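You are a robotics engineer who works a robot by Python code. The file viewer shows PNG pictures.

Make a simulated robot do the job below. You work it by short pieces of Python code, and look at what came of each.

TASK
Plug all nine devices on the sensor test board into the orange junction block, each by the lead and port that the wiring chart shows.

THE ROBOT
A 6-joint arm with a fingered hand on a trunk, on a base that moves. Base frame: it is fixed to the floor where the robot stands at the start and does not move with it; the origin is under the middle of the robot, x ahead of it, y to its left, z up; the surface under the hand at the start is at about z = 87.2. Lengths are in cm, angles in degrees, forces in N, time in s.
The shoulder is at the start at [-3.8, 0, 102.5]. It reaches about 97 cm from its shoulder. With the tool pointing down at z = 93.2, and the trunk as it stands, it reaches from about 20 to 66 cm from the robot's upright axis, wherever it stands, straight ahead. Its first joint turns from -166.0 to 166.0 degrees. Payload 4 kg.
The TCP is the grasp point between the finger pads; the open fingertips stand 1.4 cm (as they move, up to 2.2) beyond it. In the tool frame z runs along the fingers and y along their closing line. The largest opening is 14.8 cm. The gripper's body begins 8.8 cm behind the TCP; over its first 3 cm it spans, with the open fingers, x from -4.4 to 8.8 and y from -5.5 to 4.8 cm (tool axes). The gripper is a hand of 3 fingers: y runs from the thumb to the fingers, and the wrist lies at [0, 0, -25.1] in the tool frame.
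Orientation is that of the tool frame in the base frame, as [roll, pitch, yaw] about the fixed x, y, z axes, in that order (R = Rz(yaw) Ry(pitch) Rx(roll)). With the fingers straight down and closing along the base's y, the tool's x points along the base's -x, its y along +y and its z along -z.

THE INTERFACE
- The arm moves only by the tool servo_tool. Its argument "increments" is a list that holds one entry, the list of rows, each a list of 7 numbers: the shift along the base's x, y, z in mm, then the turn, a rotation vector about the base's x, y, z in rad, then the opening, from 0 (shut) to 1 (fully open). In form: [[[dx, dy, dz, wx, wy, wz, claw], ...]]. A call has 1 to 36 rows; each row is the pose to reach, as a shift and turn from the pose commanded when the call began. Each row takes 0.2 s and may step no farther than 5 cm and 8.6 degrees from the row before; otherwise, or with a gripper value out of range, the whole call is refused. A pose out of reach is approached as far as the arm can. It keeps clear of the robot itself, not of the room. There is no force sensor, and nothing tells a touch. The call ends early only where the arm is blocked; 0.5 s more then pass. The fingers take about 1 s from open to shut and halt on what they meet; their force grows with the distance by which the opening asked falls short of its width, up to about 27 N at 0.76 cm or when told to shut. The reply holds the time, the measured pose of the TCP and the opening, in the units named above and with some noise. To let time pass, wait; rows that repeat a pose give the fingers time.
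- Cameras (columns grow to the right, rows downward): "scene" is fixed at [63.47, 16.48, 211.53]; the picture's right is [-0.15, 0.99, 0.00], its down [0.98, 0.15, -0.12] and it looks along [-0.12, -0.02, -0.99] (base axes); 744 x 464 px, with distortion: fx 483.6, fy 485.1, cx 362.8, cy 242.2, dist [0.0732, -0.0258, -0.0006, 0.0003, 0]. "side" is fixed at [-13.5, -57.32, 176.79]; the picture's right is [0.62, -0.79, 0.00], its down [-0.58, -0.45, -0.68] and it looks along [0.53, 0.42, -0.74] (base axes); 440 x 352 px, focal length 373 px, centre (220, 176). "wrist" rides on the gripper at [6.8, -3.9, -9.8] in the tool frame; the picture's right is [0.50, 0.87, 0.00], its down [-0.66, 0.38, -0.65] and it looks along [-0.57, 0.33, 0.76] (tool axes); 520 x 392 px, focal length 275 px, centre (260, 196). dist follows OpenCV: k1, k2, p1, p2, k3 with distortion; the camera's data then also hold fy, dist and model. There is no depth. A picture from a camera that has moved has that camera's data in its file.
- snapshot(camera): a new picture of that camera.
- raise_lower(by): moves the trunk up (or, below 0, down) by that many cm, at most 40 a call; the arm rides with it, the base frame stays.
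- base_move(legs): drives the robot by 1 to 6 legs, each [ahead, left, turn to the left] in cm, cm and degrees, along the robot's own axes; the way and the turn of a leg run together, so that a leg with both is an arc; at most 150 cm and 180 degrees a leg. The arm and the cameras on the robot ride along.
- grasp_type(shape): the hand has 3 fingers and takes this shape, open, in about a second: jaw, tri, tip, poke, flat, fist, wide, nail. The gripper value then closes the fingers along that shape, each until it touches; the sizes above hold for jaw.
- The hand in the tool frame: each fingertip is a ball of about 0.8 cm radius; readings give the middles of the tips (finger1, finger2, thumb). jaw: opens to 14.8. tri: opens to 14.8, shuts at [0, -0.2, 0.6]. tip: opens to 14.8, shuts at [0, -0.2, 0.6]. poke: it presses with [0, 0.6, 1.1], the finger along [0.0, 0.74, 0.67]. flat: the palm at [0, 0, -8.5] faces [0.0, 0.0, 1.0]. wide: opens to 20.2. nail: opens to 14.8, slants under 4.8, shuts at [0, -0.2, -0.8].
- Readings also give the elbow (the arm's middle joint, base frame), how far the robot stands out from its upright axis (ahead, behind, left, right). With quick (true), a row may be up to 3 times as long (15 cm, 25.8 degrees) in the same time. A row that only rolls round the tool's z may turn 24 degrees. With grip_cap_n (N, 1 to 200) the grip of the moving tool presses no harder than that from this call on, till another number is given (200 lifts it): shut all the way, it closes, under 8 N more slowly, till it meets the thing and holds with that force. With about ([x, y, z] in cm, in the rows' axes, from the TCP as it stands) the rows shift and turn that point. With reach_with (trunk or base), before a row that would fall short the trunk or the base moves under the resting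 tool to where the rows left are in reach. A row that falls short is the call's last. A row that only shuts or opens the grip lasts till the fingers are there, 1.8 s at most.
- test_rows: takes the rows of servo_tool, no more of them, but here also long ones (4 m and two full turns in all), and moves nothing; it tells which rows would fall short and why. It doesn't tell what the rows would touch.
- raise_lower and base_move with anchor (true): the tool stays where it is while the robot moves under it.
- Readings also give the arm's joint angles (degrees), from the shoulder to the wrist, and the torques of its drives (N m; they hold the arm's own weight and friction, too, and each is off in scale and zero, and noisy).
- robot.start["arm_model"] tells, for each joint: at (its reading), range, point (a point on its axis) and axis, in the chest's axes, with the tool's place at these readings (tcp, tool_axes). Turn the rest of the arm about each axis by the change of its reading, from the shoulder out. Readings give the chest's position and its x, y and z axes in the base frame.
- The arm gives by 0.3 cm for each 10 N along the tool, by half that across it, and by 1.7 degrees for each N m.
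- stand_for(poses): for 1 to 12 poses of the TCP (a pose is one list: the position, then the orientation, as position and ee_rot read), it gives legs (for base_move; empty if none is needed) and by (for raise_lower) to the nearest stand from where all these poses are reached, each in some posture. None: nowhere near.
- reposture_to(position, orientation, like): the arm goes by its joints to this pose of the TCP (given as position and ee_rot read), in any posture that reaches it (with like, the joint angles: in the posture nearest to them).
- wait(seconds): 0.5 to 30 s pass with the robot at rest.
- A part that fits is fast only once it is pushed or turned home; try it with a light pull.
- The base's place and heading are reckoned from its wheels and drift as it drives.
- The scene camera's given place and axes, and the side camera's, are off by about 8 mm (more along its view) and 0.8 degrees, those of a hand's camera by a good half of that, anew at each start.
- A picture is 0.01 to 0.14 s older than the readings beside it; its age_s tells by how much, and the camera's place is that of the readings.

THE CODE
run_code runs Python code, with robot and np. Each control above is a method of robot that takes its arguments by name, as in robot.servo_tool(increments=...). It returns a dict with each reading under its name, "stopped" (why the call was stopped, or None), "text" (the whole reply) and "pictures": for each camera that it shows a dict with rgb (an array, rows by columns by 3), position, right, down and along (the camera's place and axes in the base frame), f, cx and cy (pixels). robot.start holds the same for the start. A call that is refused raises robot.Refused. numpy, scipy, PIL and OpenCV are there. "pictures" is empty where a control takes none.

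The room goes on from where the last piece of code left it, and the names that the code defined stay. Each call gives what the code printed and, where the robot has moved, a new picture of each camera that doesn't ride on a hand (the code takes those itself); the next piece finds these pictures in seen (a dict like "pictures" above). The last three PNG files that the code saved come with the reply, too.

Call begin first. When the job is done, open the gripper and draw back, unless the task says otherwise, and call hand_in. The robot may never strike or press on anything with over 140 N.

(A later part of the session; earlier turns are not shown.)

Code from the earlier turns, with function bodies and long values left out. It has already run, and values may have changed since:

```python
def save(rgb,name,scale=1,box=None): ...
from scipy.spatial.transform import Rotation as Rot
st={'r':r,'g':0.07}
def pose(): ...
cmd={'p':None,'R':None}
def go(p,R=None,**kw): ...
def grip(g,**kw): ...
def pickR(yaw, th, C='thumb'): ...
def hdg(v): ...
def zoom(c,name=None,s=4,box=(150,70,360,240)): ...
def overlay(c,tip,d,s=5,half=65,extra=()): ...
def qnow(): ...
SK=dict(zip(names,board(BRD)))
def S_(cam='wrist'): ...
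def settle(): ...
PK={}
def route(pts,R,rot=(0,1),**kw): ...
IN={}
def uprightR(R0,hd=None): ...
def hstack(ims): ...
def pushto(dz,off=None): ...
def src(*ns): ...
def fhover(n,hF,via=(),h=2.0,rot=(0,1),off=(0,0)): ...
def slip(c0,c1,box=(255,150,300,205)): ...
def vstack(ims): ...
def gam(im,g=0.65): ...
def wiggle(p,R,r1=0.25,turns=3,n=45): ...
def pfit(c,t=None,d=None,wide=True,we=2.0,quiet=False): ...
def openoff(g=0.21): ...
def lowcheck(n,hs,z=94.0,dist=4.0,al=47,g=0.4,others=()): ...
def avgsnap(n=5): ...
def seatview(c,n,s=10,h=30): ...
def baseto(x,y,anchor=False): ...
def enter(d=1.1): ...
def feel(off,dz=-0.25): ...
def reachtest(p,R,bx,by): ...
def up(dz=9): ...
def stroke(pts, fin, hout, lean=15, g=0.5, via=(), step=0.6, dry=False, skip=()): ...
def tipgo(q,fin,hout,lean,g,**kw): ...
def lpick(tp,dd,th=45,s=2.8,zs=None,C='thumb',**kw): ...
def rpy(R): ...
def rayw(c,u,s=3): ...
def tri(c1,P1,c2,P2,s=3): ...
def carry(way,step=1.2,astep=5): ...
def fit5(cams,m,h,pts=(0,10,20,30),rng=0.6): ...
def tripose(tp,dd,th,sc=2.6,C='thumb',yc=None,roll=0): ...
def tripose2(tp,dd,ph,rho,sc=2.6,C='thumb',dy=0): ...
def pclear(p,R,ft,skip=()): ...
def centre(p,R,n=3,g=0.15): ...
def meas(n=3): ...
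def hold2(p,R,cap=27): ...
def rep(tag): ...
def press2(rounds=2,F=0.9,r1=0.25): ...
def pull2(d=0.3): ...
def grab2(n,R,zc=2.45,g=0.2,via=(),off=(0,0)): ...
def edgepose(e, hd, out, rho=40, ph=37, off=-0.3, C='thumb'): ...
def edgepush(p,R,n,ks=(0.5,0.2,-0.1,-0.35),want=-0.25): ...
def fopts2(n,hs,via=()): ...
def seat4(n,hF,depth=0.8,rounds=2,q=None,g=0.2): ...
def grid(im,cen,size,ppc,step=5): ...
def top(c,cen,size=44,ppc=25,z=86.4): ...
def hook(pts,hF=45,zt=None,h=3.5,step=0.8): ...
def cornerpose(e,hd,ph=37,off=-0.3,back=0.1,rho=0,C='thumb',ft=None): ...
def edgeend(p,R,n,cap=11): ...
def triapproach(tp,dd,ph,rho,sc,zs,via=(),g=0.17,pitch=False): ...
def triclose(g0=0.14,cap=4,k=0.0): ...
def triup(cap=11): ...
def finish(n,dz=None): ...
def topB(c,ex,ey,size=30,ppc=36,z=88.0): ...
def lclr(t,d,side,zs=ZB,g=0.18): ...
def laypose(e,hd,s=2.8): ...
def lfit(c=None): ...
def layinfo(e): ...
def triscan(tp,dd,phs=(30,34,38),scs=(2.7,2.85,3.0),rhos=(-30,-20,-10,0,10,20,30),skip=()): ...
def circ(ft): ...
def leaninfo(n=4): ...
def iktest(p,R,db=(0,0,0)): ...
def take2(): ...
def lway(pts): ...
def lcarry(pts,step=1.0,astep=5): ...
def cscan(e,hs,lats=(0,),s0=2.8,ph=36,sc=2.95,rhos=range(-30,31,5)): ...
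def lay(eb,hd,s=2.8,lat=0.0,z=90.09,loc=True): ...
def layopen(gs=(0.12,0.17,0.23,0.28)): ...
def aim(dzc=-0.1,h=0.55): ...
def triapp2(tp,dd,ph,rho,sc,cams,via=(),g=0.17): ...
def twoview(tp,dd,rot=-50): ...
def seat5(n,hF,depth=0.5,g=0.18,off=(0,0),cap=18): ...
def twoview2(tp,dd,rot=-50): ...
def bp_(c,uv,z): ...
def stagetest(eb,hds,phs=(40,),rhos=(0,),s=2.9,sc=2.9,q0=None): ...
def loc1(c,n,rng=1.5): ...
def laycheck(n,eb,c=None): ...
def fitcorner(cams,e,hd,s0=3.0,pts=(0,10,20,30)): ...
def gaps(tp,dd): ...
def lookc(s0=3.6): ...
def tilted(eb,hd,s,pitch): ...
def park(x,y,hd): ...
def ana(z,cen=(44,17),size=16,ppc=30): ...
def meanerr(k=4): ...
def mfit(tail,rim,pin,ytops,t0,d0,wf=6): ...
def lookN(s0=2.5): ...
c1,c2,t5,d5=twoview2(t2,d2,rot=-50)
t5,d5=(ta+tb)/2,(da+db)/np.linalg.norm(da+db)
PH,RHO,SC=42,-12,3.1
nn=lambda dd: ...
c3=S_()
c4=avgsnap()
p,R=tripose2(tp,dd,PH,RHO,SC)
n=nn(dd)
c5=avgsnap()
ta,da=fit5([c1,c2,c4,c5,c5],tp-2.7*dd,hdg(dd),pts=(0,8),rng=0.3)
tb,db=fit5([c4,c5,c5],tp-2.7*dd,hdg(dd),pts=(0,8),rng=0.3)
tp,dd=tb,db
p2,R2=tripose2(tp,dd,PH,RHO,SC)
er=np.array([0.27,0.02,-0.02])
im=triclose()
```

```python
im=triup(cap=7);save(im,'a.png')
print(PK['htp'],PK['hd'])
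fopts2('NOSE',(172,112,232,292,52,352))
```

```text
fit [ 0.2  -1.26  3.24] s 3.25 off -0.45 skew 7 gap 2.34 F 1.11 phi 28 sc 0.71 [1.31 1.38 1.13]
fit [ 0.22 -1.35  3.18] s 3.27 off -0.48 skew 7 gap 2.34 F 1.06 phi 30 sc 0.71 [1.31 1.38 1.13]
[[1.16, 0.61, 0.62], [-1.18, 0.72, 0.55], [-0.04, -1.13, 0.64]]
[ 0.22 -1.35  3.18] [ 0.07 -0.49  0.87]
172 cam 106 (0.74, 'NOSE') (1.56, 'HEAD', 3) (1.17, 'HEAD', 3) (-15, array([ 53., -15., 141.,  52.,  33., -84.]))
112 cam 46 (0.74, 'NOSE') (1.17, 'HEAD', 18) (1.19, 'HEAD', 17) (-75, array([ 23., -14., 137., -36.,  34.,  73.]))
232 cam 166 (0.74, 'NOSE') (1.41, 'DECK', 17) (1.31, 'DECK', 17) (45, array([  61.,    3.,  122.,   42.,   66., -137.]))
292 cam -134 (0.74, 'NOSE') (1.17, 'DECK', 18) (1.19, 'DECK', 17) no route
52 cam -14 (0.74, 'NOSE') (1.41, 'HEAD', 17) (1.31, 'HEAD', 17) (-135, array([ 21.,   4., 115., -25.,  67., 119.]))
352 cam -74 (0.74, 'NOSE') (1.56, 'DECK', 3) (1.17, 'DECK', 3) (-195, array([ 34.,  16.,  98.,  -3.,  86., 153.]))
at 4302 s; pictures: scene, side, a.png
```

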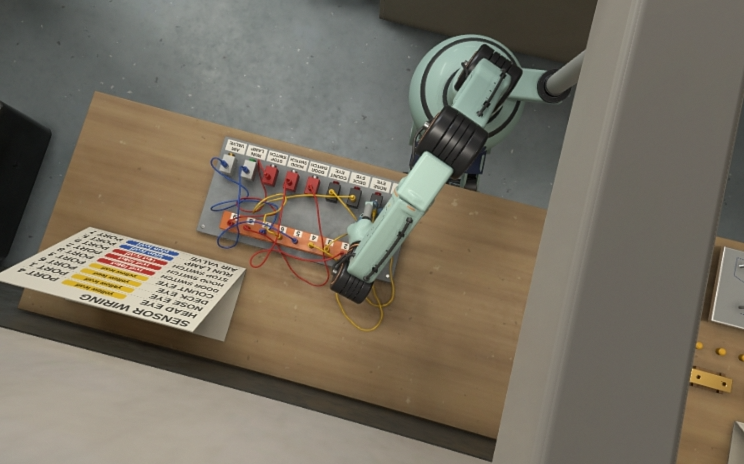

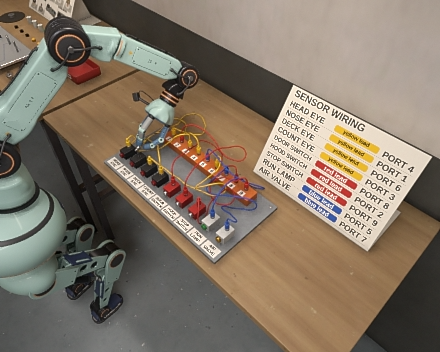

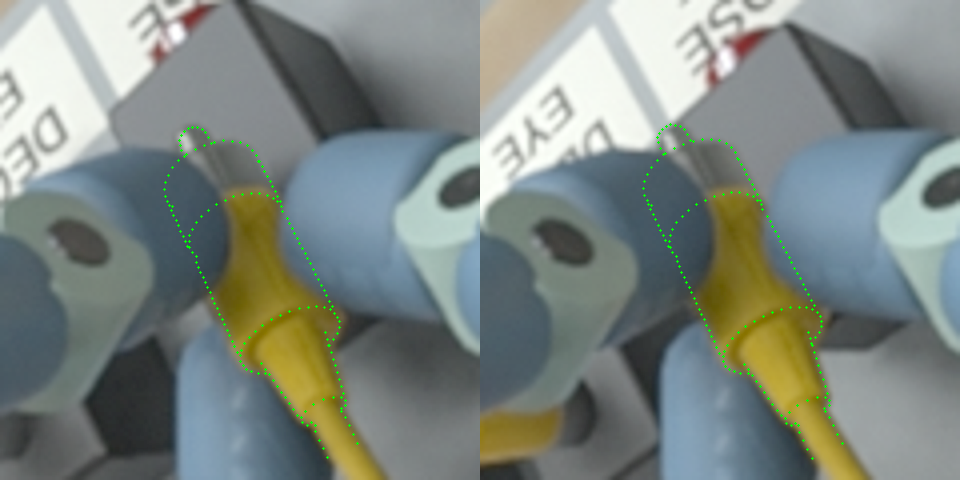

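```python
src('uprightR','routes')
from scipy.spatial.transform import Slerp
Rf=uprightR(pickR(172,0,'thumb'));pf=SK['NOSE']-Rf@PK['htp']+[0,0,4.5]
p0,R0=cmd['p'].copy(),cmd['R'].copy();print(p0,pf)
sl=Slerp([0,1],Rot.from_matrix([R0,Rf]))
way=[(p0+(pf-p0)*t+[0,0,1.0*np.sin(np.pi*t)],sl(t).as_matrix()) for t in (0.33,0.66,1.0)]
im=carry(way);save(im,'a.png')
```

```text
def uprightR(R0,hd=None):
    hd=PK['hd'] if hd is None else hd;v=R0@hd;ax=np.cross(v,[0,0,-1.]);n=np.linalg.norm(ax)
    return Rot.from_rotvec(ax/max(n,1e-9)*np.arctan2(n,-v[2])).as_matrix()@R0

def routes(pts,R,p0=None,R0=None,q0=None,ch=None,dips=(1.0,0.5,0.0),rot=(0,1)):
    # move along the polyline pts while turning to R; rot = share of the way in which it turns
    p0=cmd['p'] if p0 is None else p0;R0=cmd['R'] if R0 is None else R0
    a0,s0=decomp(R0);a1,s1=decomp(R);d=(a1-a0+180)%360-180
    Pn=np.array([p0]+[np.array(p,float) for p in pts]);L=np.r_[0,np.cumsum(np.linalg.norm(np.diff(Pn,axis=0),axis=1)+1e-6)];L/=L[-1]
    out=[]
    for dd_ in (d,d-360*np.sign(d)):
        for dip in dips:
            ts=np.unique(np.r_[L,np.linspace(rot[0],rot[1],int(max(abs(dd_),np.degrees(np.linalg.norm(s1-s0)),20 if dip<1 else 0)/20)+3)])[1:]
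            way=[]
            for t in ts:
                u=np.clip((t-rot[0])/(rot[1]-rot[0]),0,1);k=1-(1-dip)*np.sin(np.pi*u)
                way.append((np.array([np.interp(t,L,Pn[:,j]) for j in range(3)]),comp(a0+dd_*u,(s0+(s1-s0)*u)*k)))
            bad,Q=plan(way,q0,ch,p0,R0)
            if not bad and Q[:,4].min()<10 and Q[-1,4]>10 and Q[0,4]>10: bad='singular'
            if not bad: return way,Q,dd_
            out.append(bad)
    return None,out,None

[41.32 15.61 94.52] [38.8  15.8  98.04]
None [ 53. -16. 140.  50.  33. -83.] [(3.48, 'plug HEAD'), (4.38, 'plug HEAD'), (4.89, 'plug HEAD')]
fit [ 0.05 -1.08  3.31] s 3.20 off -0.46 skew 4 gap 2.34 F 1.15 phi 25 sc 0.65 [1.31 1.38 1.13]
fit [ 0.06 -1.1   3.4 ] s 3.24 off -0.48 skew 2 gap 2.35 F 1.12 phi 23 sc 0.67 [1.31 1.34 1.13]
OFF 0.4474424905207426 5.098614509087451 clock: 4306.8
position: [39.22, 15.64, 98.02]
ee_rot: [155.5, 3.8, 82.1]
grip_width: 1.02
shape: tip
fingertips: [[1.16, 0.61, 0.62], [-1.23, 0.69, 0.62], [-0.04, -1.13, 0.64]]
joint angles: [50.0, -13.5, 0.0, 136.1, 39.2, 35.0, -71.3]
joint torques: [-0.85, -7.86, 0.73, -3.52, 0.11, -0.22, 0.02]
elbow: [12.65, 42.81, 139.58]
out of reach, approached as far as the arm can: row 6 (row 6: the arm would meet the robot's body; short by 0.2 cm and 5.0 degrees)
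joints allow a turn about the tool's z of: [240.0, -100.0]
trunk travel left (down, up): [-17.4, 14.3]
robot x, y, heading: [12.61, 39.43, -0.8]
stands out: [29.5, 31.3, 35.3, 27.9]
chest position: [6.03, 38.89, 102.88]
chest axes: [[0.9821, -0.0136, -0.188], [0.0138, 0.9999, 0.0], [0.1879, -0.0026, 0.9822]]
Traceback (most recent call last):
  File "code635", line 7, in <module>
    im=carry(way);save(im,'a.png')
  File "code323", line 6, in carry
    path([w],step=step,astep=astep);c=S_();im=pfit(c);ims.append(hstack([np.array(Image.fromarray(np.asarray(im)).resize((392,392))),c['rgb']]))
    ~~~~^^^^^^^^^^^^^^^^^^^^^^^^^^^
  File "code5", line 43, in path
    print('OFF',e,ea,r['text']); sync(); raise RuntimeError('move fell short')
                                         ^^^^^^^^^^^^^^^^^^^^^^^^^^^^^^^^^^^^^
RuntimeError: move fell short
at 4307 s; pictures: scene, side
```

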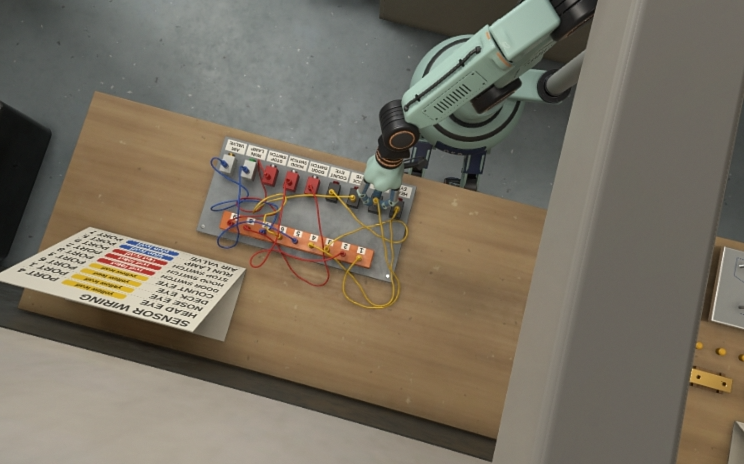

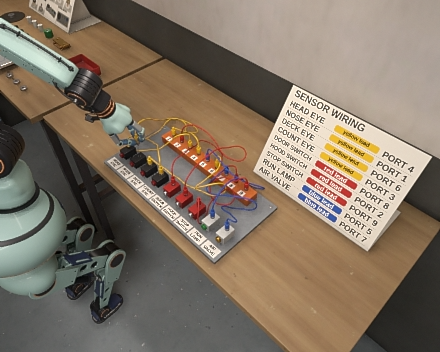

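```python
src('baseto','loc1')
c=S_();i0=pfit(c)
baseto(6.5,39.4,anchor=True);settle();c=avgsnap();i1=pfit(c)
print(pose()[0],qnow())
save(hstack([gam(i0),gam(i1),c['rgb']]),'a.png')
```

```text
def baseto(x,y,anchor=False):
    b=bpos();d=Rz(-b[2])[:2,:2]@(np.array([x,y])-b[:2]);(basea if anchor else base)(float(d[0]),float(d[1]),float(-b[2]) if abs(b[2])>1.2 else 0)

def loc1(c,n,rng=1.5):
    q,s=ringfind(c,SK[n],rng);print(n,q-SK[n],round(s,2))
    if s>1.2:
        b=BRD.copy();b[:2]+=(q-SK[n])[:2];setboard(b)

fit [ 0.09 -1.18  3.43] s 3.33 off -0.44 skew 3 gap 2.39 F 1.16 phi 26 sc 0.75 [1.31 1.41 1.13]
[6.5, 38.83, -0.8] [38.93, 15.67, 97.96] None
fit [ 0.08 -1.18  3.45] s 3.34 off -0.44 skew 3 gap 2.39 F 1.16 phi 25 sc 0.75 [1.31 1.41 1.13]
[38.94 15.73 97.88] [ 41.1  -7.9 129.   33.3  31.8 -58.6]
at 4309 s; pictures: scene, side, a.png
```

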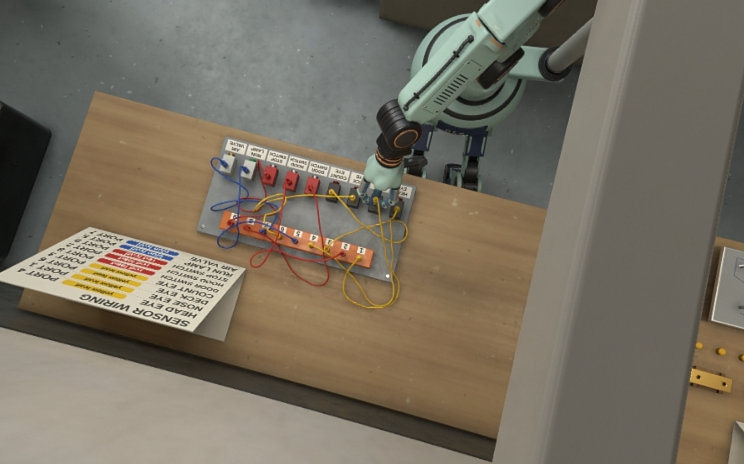

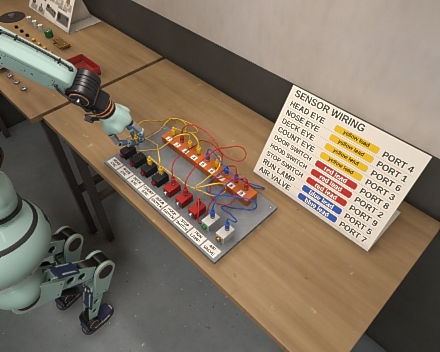

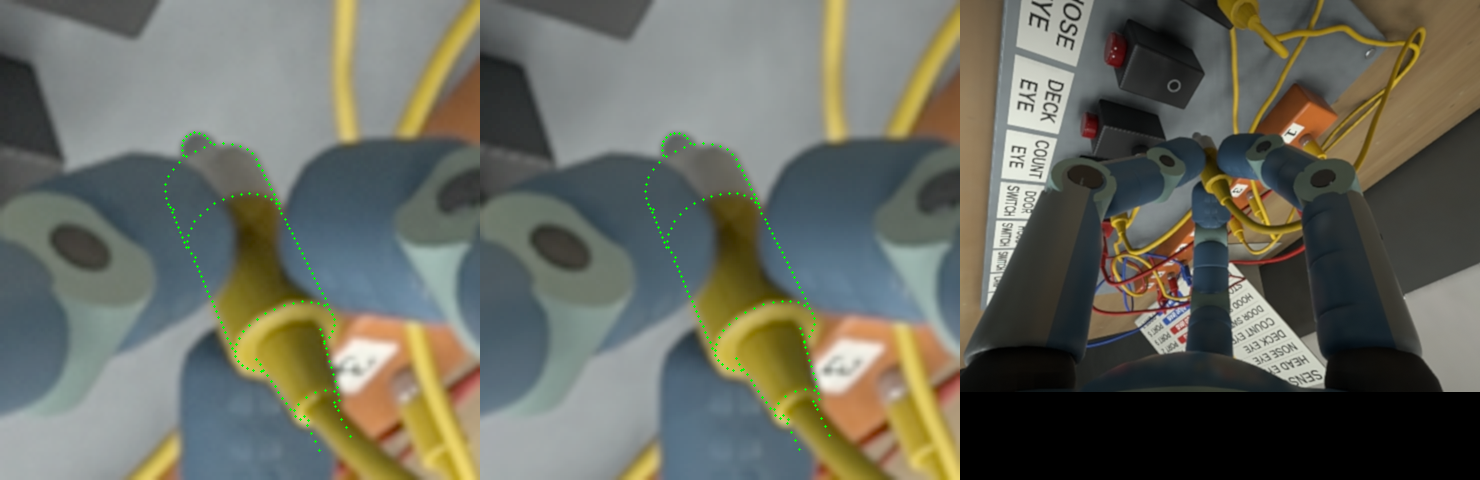

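```python
loc1(c,'NOSE')
im=fhover('NOSE',172,h=2.0);print(PK['htp'],PK['hd']);save(im,'a.png')
```

```text
NOSE [ 0.03 -0.04  0.  ] 1.49
fit [ 0.09 -1.14  3.43] s 3.30 off -0.41 skew 3 gap 2.38 F 1.15 phi 25 sc 0.72 [1.31 1.36 1.13]
too few 1
socket [-0.17 -0.03  0.  ] 1.44
(1.25, 'NOSE', 14)
[ 0.09 -1.14  3.43] [ 0.03 -0.41  0.91]
at 4311 s; pictures: scene, side, a.png
```

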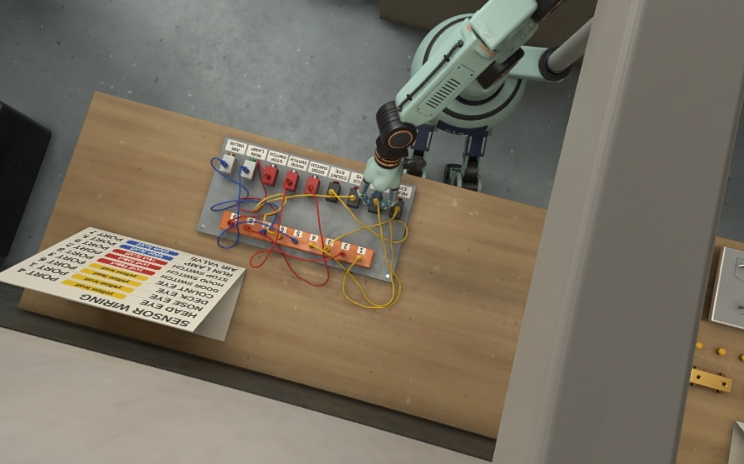

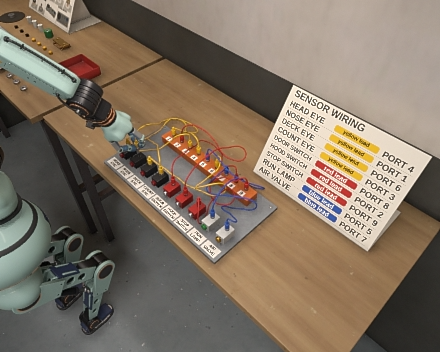

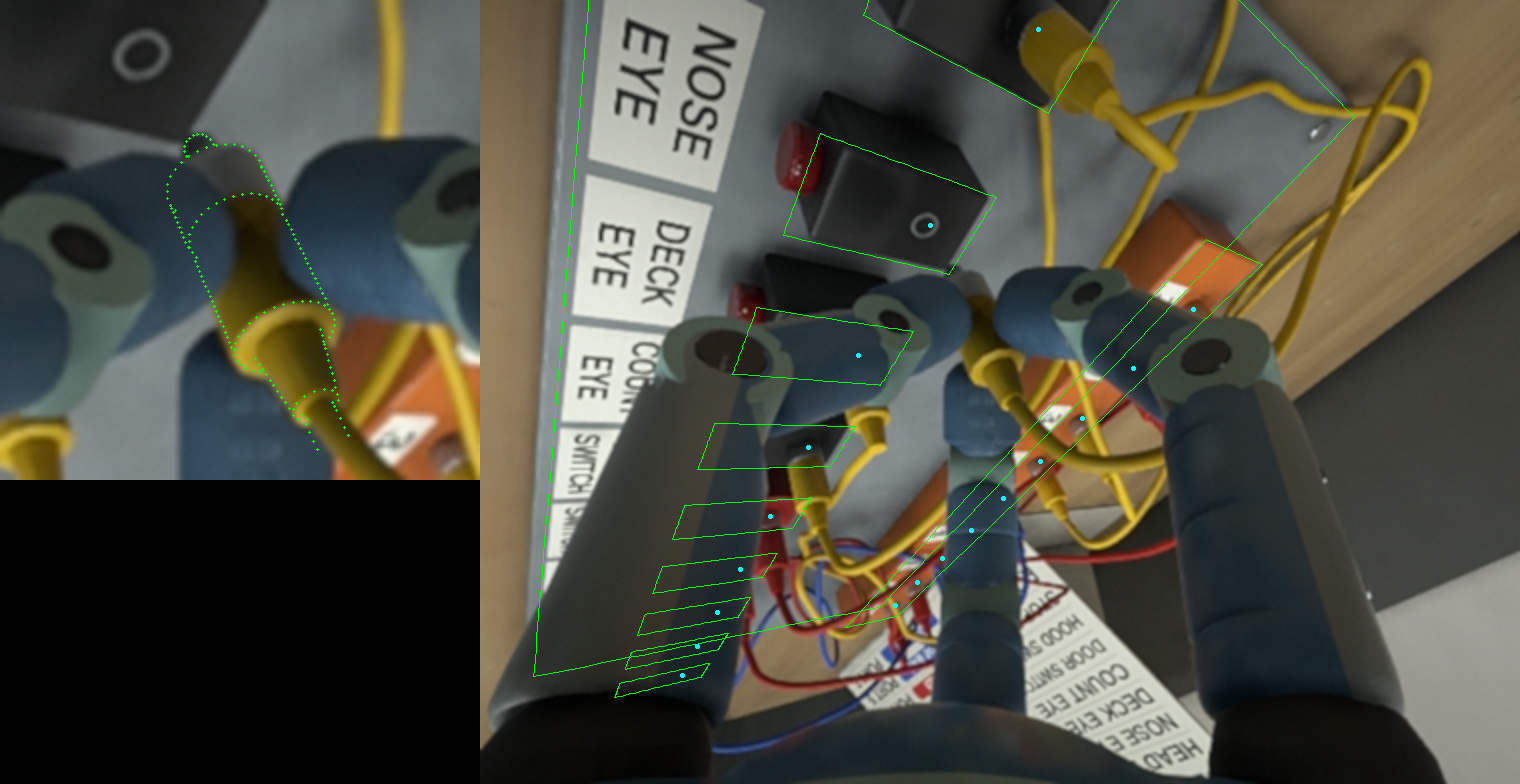

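```python
IN['qs']=IN['q'].copy()
i0=aim(dzc=0);ld,c=feel((0,0),-0.3)
save(hstack([gam(i0),gam(zoom(c,s=6,box=(200,95,290,175)))]),'a.png')
```

```text
err [ 0.   -0.   -0.05] ring [-0.03  0.    0.    1.24]
off [0 0] load 3.3 depth 0.31 [0.   0.02] slip [2.6 3.4]
at 4316 s; pictures: scene, side, a.png
```

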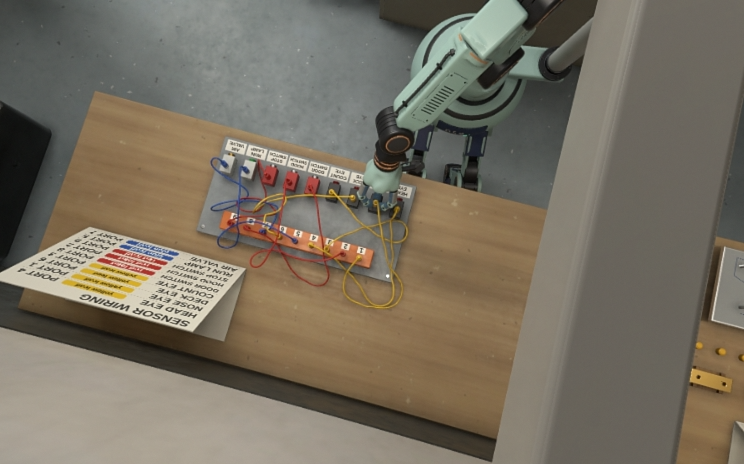

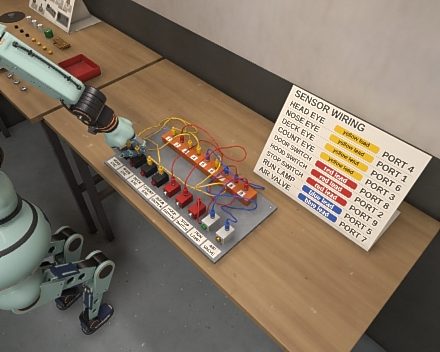

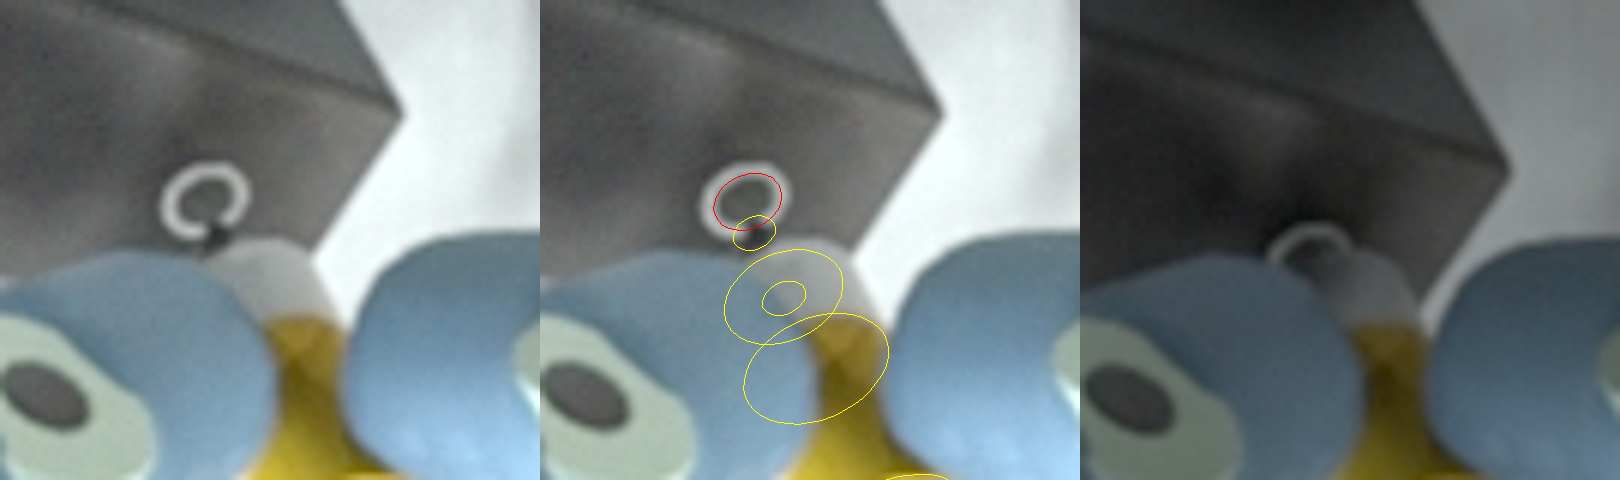

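```python
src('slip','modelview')
ca=avgsnap();old=(PK['htp'].copy(),PK['hd'].copy())
i1=pfit(ca);print(st['r']['fingertips'])
P,Rm=pose();print('tip-socket',P+Rm@PK['htp']-IN['qs'],Rm@PK['hd'])
save(hstack([gam(zoom(IN['c'],s=5,box=(210,105,310,215))),gam(zoom(ca,s=5,box=(210,105,310,215))),gam(i1)]),'a.png')
```

```text
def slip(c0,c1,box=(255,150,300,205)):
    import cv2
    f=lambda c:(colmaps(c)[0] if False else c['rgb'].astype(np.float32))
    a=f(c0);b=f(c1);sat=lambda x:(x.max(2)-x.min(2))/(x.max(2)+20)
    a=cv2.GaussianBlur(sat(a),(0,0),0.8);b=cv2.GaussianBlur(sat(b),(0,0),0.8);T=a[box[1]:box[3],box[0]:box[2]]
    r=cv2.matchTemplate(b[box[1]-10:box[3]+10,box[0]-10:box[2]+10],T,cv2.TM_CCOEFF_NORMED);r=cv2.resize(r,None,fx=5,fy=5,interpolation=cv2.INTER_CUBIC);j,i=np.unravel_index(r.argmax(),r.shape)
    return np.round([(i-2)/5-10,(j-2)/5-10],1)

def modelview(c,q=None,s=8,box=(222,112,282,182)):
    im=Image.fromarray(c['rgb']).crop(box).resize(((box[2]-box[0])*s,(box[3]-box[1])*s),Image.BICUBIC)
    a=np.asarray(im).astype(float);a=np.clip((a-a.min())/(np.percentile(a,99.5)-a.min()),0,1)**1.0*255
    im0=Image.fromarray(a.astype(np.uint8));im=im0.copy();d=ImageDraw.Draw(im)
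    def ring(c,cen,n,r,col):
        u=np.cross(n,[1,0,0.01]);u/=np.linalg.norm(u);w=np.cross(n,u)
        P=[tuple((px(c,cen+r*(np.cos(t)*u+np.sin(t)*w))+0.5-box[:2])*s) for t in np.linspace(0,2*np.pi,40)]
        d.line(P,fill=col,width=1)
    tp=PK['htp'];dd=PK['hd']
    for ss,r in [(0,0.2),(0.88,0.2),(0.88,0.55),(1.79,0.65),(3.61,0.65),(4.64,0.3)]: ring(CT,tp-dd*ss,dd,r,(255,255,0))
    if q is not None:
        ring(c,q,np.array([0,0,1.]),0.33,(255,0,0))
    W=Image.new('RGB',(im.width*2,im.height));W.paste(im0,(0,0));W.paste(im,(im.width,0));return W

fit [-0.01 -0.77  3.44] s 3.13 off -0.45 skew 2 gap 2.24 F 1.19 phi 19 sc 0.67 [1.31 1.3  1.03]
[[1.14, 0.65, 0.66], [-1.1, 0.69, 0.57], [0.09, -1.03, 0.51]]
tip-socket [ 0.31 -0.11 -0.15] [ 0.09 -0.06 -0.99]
at 4316 s; pictures: a.png
```

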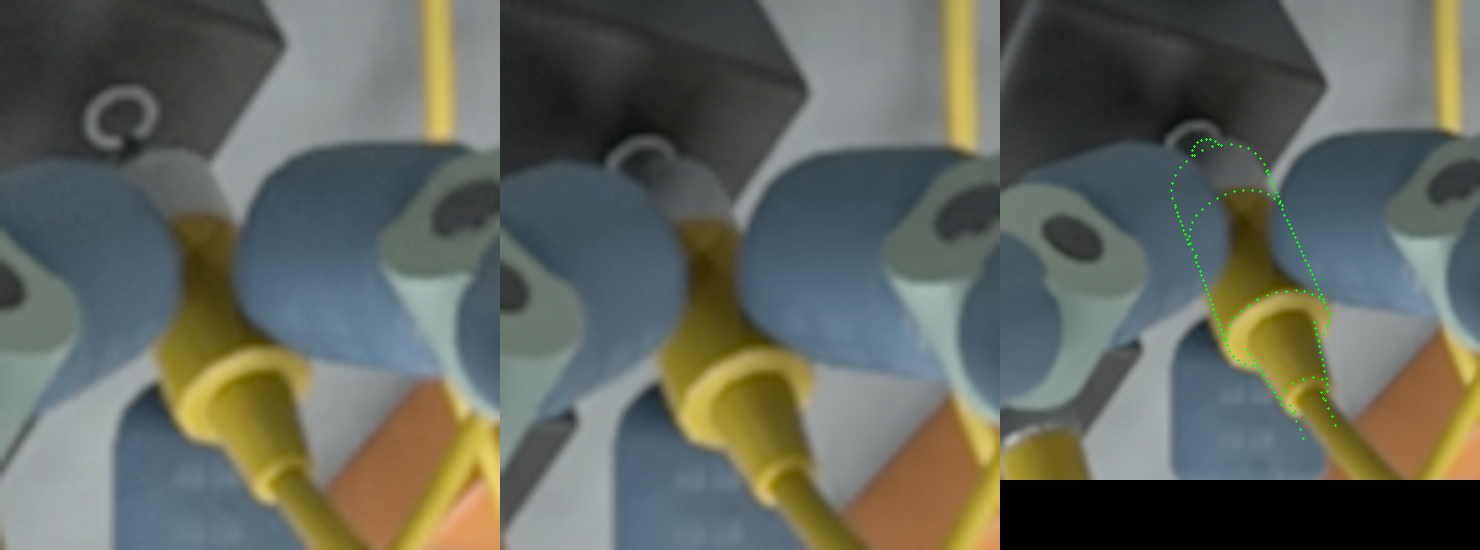

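```python
PK['htp'],PK['hd']=old
grip(0,grip_cap_n=9);cb=S_();pushto(-0.35);wiggle(cmd['p'].copy(),cmd['R'],r1=0.15,turns=2,n=20);pushto(-0.35);cc=avgsnap();print(slip(IN['c'],cc))
pushto(-0.55);cd=avgsnap();print(slip(IN['c'],cd),st['r']['fingertips'])
save(hstack([gam(zoom(k,s=5,box=(210,105,310,215))) for k in (ca,cc,cd)]),'a.png')
```

```text
dz -0.35 depth 0.35 load 3.2 by load 0.26 [0.05 0.03]
dz -0.35 depth 0.31 load 0.3 by load 0.34 [-0.1   0.01]
[3.2 4.2]
dz -0.55 depth 0.45 load 3.8 by load 0.44 [-0.07 -0.01]
[3.4 4.6] [[1.08, 0.56, 0.59], [-1.1, 0.69, 0.57], [0.09, -1.03, 0.51]]
at 4324 s; pictures: scene, side, a.png
```

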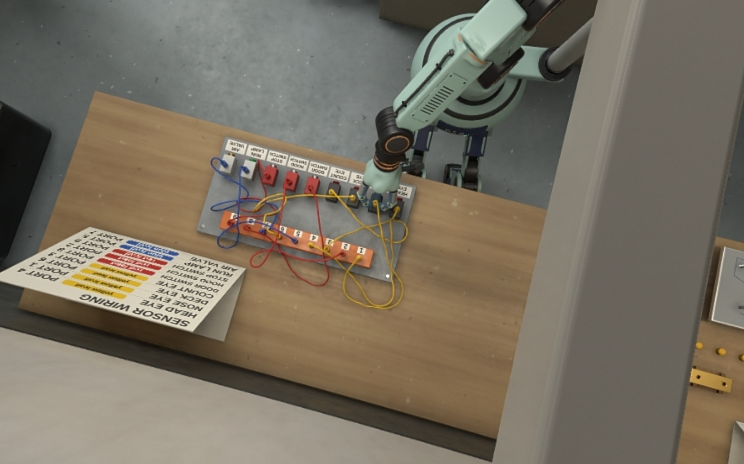

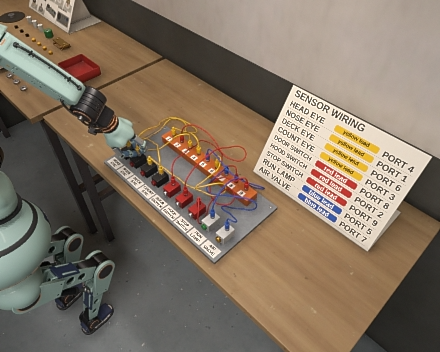

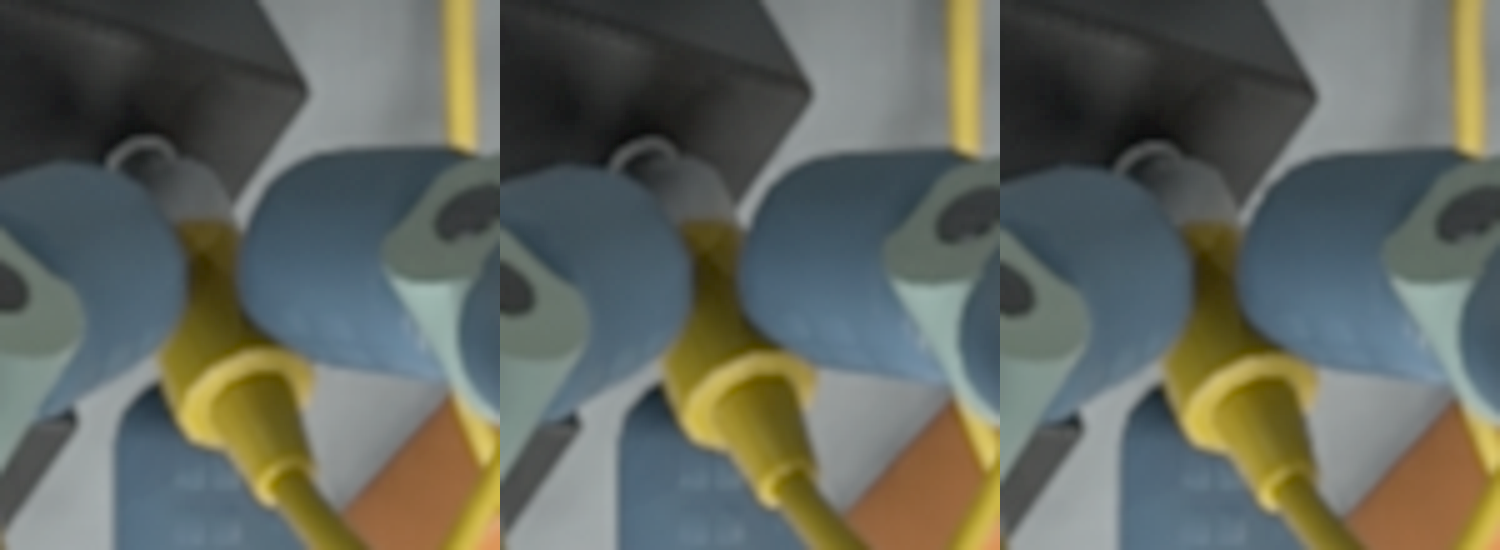

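```python
grip(0,grip_cap_n=11);wiggle(cmd['p'].copy(),cmd['R'],r1=0.15,turns=2,n=20);pushto(-0.55);c6=avgsnap();print(slip(IN['c'],c6))
pushto(-0.8);c7=avgsnap();print(slip(IN['c'],c7),st['r']['fingertips'])
save(hstack([gam(zoom(k,s=5,box=(210,105,310,215))) for k in (cd,c6,c7)]),'a.png')
```

```text
dz -0.55 depth 0.52 load 3.4 by load 0.45 [-0.03  0.02]
[3.2 5.4]
dz -0.80 depth 0.58 load 7.0 by load 0.59 [-0.03  0.06]
[3.4 5.8] [[1.11, 0.59, 0.5], [-1.05, 0.68, 0.46], [0.09, -1.03, 0.51]]
at 4330 s; pictures: scene, side, a.png
```

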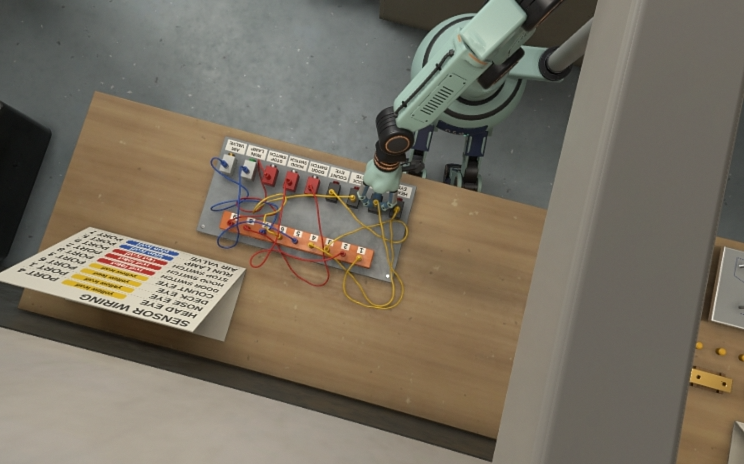

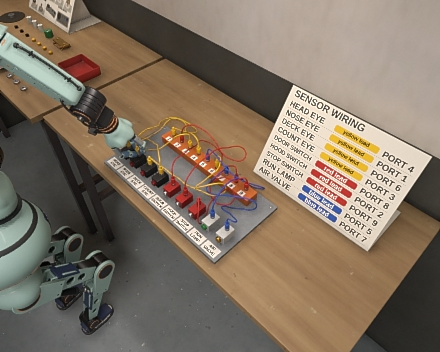

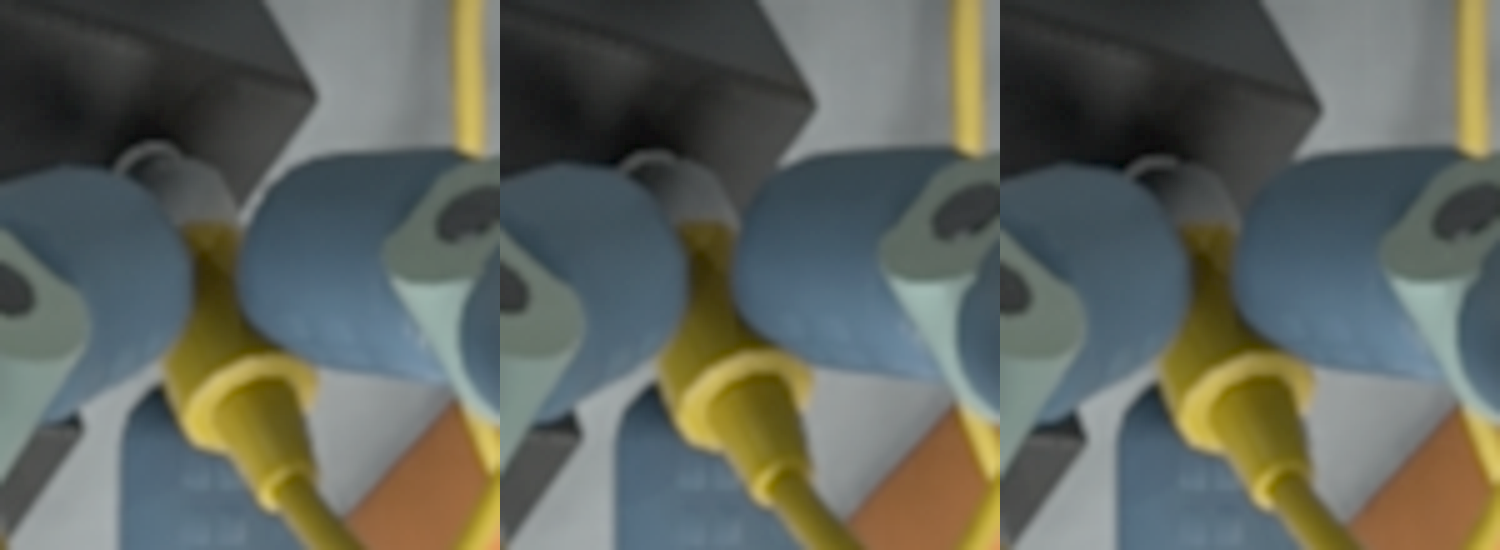

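```python
ims=[]
for dz in (-0.8,-1.05,-1.3):
    pushto(dz);wiggle(cmd['p'].copy(),cmd['R'],r1=0.15,turns=2,n=20);d_,l_=pushto(dz);k=avgsnap();ims.append(gam(zoom(k,s=5,box=(210,105,310,215))));print(st['r']['fingertips'])
    if l_>14: break
save(hstack(ims),'a.png')
```

```text
dz -0.80 depth 0.58 load 6.5 by load 0.61 [-0.03  0.06]
dz -0.80 depth 0.75 load 5.1 by load 0.65 [-0.08  0.02]
[[1.11, 0.59, 0.5], [-1.05, 0.68, 0.46], [0.09, -1.03, 0.51]]
dz -1.05 depth 0.65 load 10.7 by load 0.73 [-0.03  0.02]
dz -1.05 depth 0.71 load 6.9 by load 0.84 [-0.1  -0.05]
[[1.11, 0.59, 0.5], [-1.05, 0.68, 0.46], [0.09, -1.03, 0.51]]
dz -1.30 depth 0.97 load 10.6 by load 0.98 [-0.11  0.01]
dz -1.30 depth 0.99 load 7.1 by load 1.09 [-0.08 -0.14]
[[1.11, 0.59, 0.5], [-1.11, 0.71, 0.6], [0.09, -1.03, 0.51]]
at 4349 s; pictures: scene, side, a.png
```

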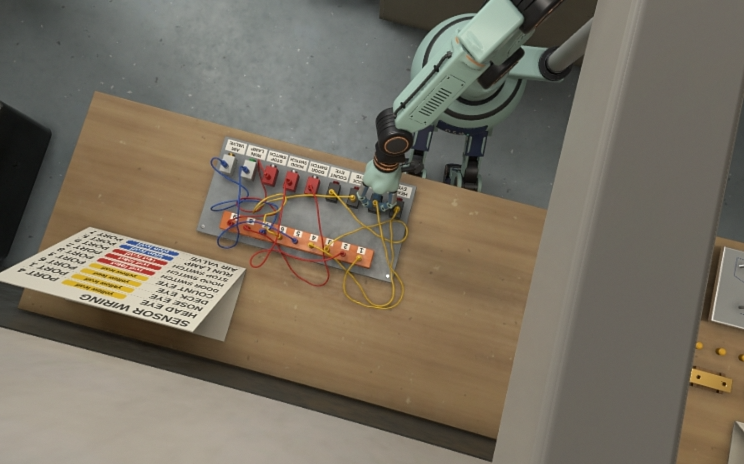

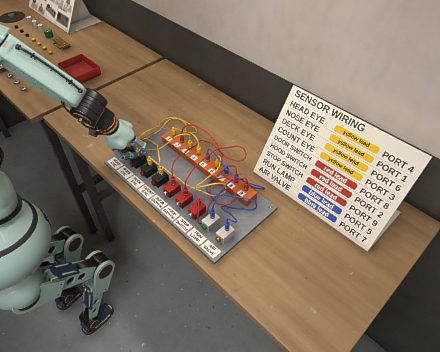

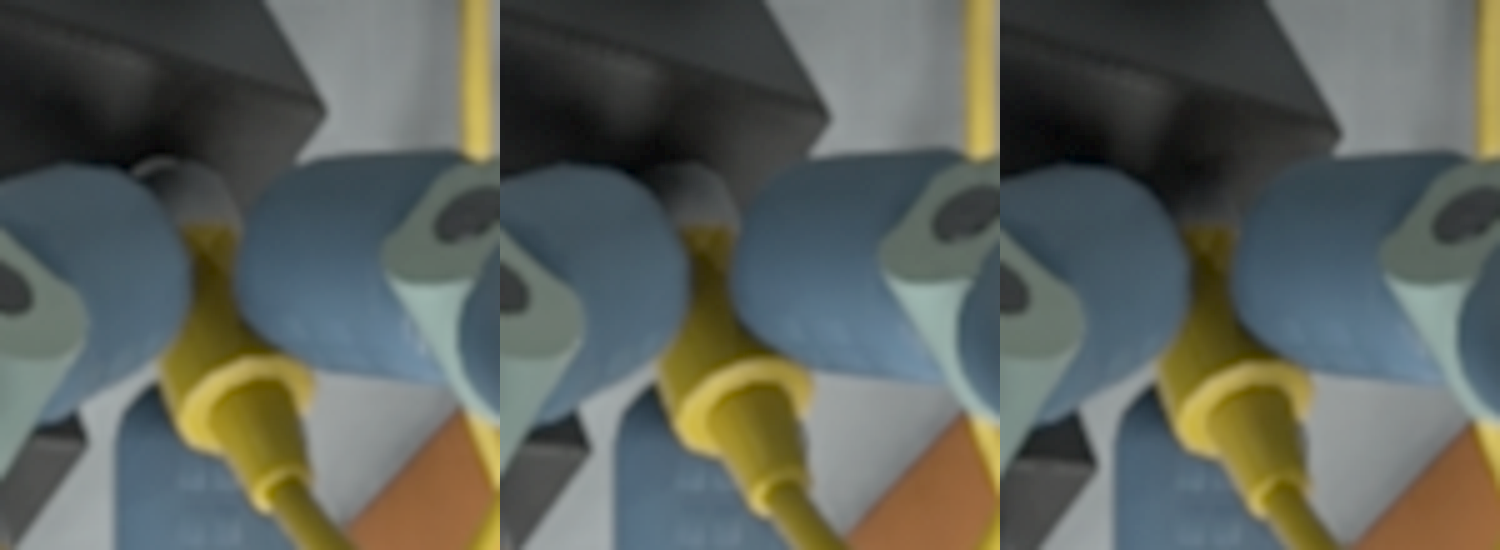

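```python
pushto(-1.5);wiggle(cmd['p'].copy(),cmd['R'],r1=0.12,turns=2,n=20);pushto(-1.5);k=avgsnap()
im=openoff(0.19)
save(hstack([gam(zoom(k,s=4,box=(200,95,320,215))),gam(im)]),'a.png');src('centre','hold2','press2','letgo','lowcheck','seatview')
```

```text
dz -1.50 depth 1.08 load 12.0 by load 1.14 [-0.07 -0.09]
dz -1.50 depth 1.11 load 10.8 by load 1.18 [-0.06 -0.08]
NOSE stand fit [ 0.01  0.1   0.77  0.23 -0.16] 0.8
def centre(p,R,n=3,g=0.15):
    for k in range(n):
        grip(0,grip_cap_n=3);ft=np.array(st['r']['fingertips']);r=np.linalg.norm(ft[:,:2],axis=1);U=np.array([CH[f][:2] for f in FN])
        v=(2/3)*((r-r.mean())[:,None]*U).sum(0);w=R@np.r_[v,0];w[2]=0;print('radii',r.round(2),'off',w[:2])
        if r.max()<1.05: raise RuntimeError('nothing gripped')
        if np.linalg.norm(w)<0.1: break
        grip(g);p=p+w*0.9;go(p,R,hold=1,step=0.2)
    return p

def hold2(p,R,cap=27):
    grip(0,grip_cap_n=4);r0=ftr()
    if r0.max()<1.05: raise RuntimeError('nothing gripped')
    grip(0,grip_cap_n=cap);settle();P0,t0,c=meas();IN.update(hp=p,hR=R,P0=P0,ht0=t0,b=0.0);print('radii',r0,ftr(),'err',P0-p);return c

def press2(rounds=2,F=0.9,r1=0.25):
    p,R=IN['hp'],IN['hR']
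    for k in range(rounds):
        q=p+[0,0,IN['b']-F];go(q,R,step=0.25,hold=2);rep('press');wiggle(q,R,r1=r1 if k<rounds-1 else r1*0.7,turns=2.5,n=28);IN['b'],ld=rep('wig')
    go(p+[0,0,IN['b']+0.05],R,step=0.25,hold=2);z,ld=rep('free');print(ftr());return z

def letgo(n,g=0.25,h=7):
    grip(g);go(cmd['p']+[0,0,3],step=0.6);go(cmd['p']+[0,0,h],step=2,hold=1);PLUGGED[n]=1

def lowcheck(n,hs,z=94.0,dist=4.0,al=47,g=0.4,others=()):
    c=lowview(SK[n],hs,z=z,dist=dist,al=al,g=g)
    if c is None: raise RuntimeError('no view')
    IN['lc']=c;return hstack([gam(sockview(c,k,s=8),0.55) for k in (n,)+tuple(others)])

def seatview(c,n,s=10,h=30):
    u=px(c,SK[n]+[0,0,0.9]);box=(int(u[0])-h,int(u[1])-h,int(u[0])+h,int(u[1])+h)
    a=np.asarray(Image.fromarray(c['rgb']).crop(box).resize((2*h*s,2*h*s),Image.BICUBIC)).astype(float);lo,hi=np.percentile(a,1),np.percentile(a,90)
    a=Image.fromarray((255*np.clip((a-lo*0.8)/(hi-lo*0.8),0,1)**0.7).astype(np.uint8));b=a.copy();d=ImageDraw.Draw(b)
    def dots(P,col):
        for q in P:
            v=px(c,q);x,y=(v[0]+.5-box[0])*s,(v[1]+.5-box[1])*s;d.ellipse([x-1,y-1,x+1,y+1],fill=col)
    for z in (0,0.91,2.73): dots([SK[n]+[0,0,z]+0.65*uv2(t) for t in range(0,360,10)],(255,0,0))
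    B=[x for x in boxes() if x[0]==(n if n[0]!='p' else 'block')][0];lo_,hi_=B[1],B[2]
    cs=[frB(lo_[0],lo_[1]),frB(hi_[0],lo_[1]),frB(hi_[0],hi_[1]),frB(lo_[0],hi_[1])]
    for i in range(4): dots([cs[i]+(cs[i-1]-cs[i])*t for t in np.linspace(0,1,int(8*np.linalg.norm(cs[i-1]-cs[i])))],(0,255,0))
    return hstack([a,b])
at 4358 s; pictures: scene, side, a.png
```

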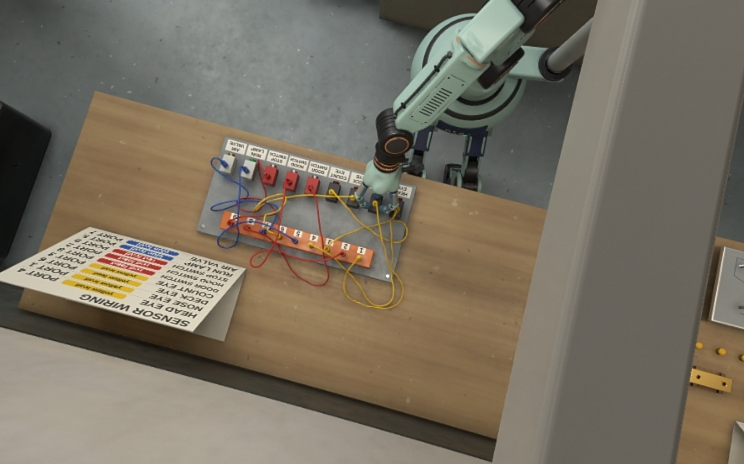

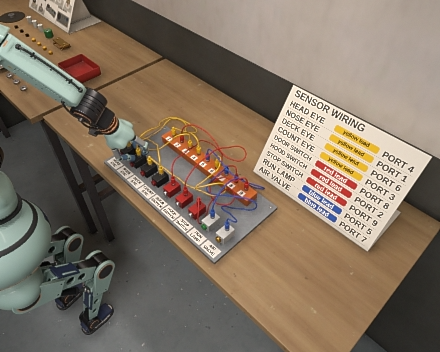

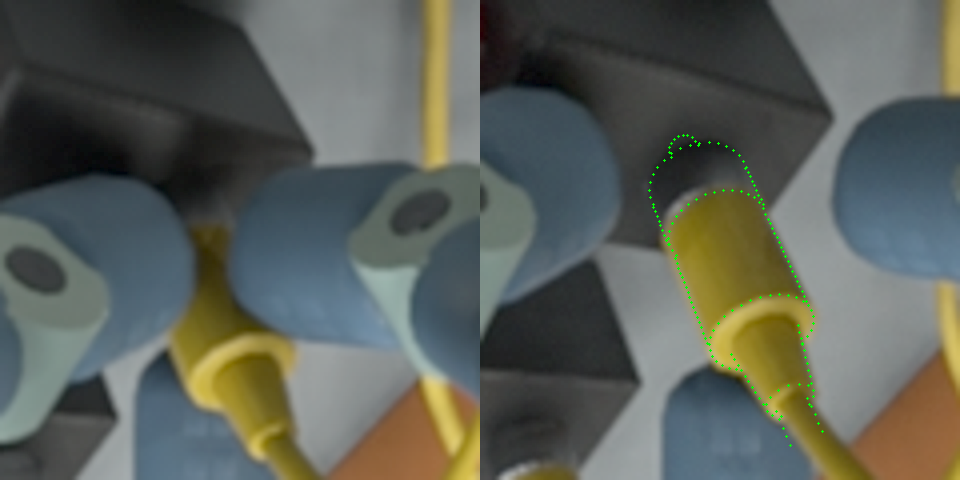

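```python
im=seat4('NOSE',172,depth=0.77,rounds=2,g=0.2);save(im,'a.png')
```

```text
(1.5, 'DECK', 9) (1.11, 'NOSE', 14)
radii [1.35 1.56 1.13] off [ 0.2  -0.15]
radii [1.34 1.35 1.28] off [ 0.04 -0.01]
radii [1.34 1.35 1.28] [1.18 1.1  1.19] err [-0.12 -0.03 -0.16]
press -0.14 (17) | wig -0.15 (15) | press -0.17 (20) | wig -0.19 (18) | free -0.09 (3) | [1.17 1.08 1.19]
at 4386 s; pictures: scene, side, a.png
```

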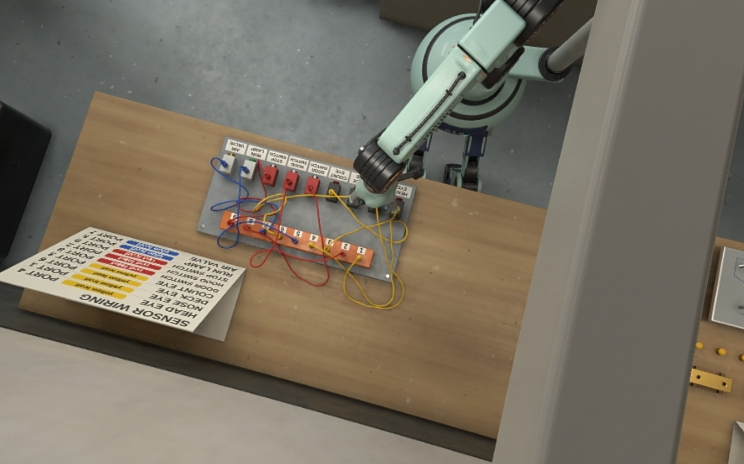

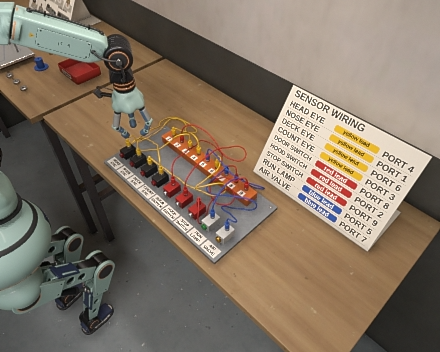

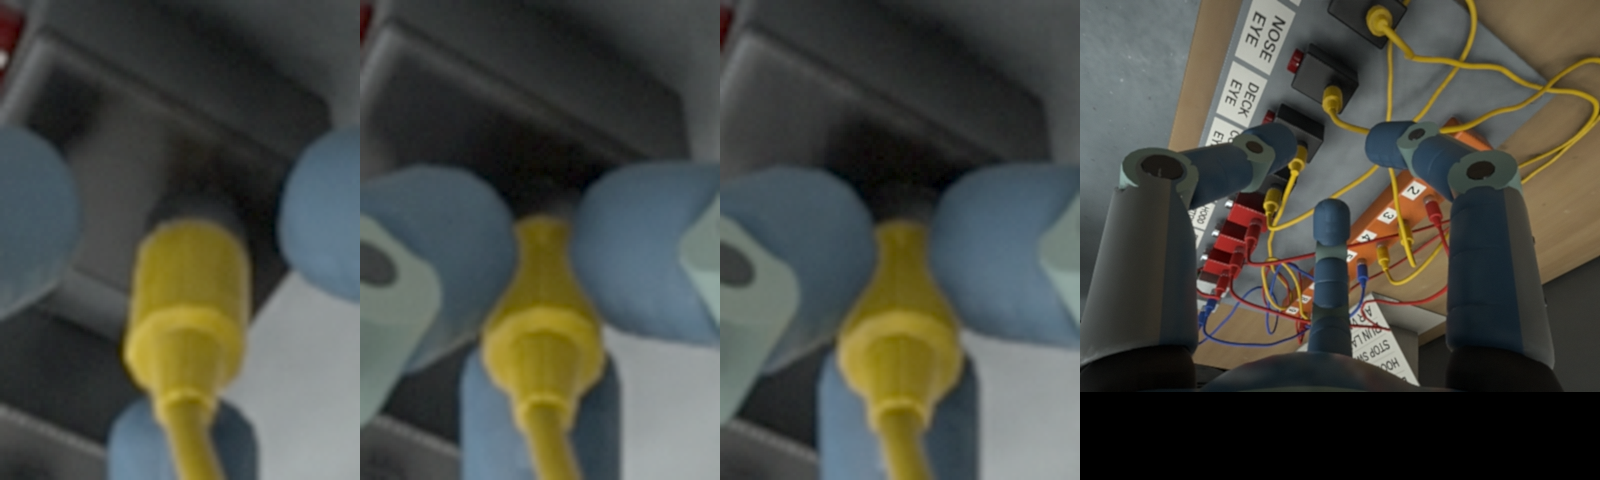

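```python
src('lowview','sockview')
go(cmd['p']+[0,0,3],step=2)
im=lowcheck('NOSE',(115,125,105,135,145),z=95,dist=6.5,al=47,g=0.6)
c=avgsnap();save(vstack([hstack([seatview(c,n,s=8,h=28) for n in ('NOSE','HEAD')]),hstack([seatview(c,n,s=8,h=28) for n in ('DECK','COUNT')])]),'a.png');save(c['rgb'],'b.png',2)
```

```text
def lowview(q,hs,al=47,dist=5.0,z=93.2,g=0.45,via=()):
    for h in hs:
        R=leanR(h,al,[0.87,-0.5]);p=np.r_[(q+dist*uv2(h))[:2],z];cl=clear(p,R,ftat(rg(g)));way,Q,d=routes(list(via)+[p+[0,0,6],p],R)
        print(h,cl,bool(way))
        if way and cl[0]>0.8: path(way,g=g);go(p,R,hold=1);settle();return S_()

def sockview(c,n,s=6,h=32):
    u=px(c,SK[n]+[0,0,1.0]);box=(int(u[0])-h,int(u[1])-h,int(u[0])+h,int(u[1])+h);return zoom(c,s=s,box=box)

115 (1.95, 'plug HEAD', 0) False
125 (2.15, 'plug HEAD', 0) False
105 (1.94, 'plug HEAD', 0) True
at 4390 s; pictures: scene, side, a.png, b.png
```

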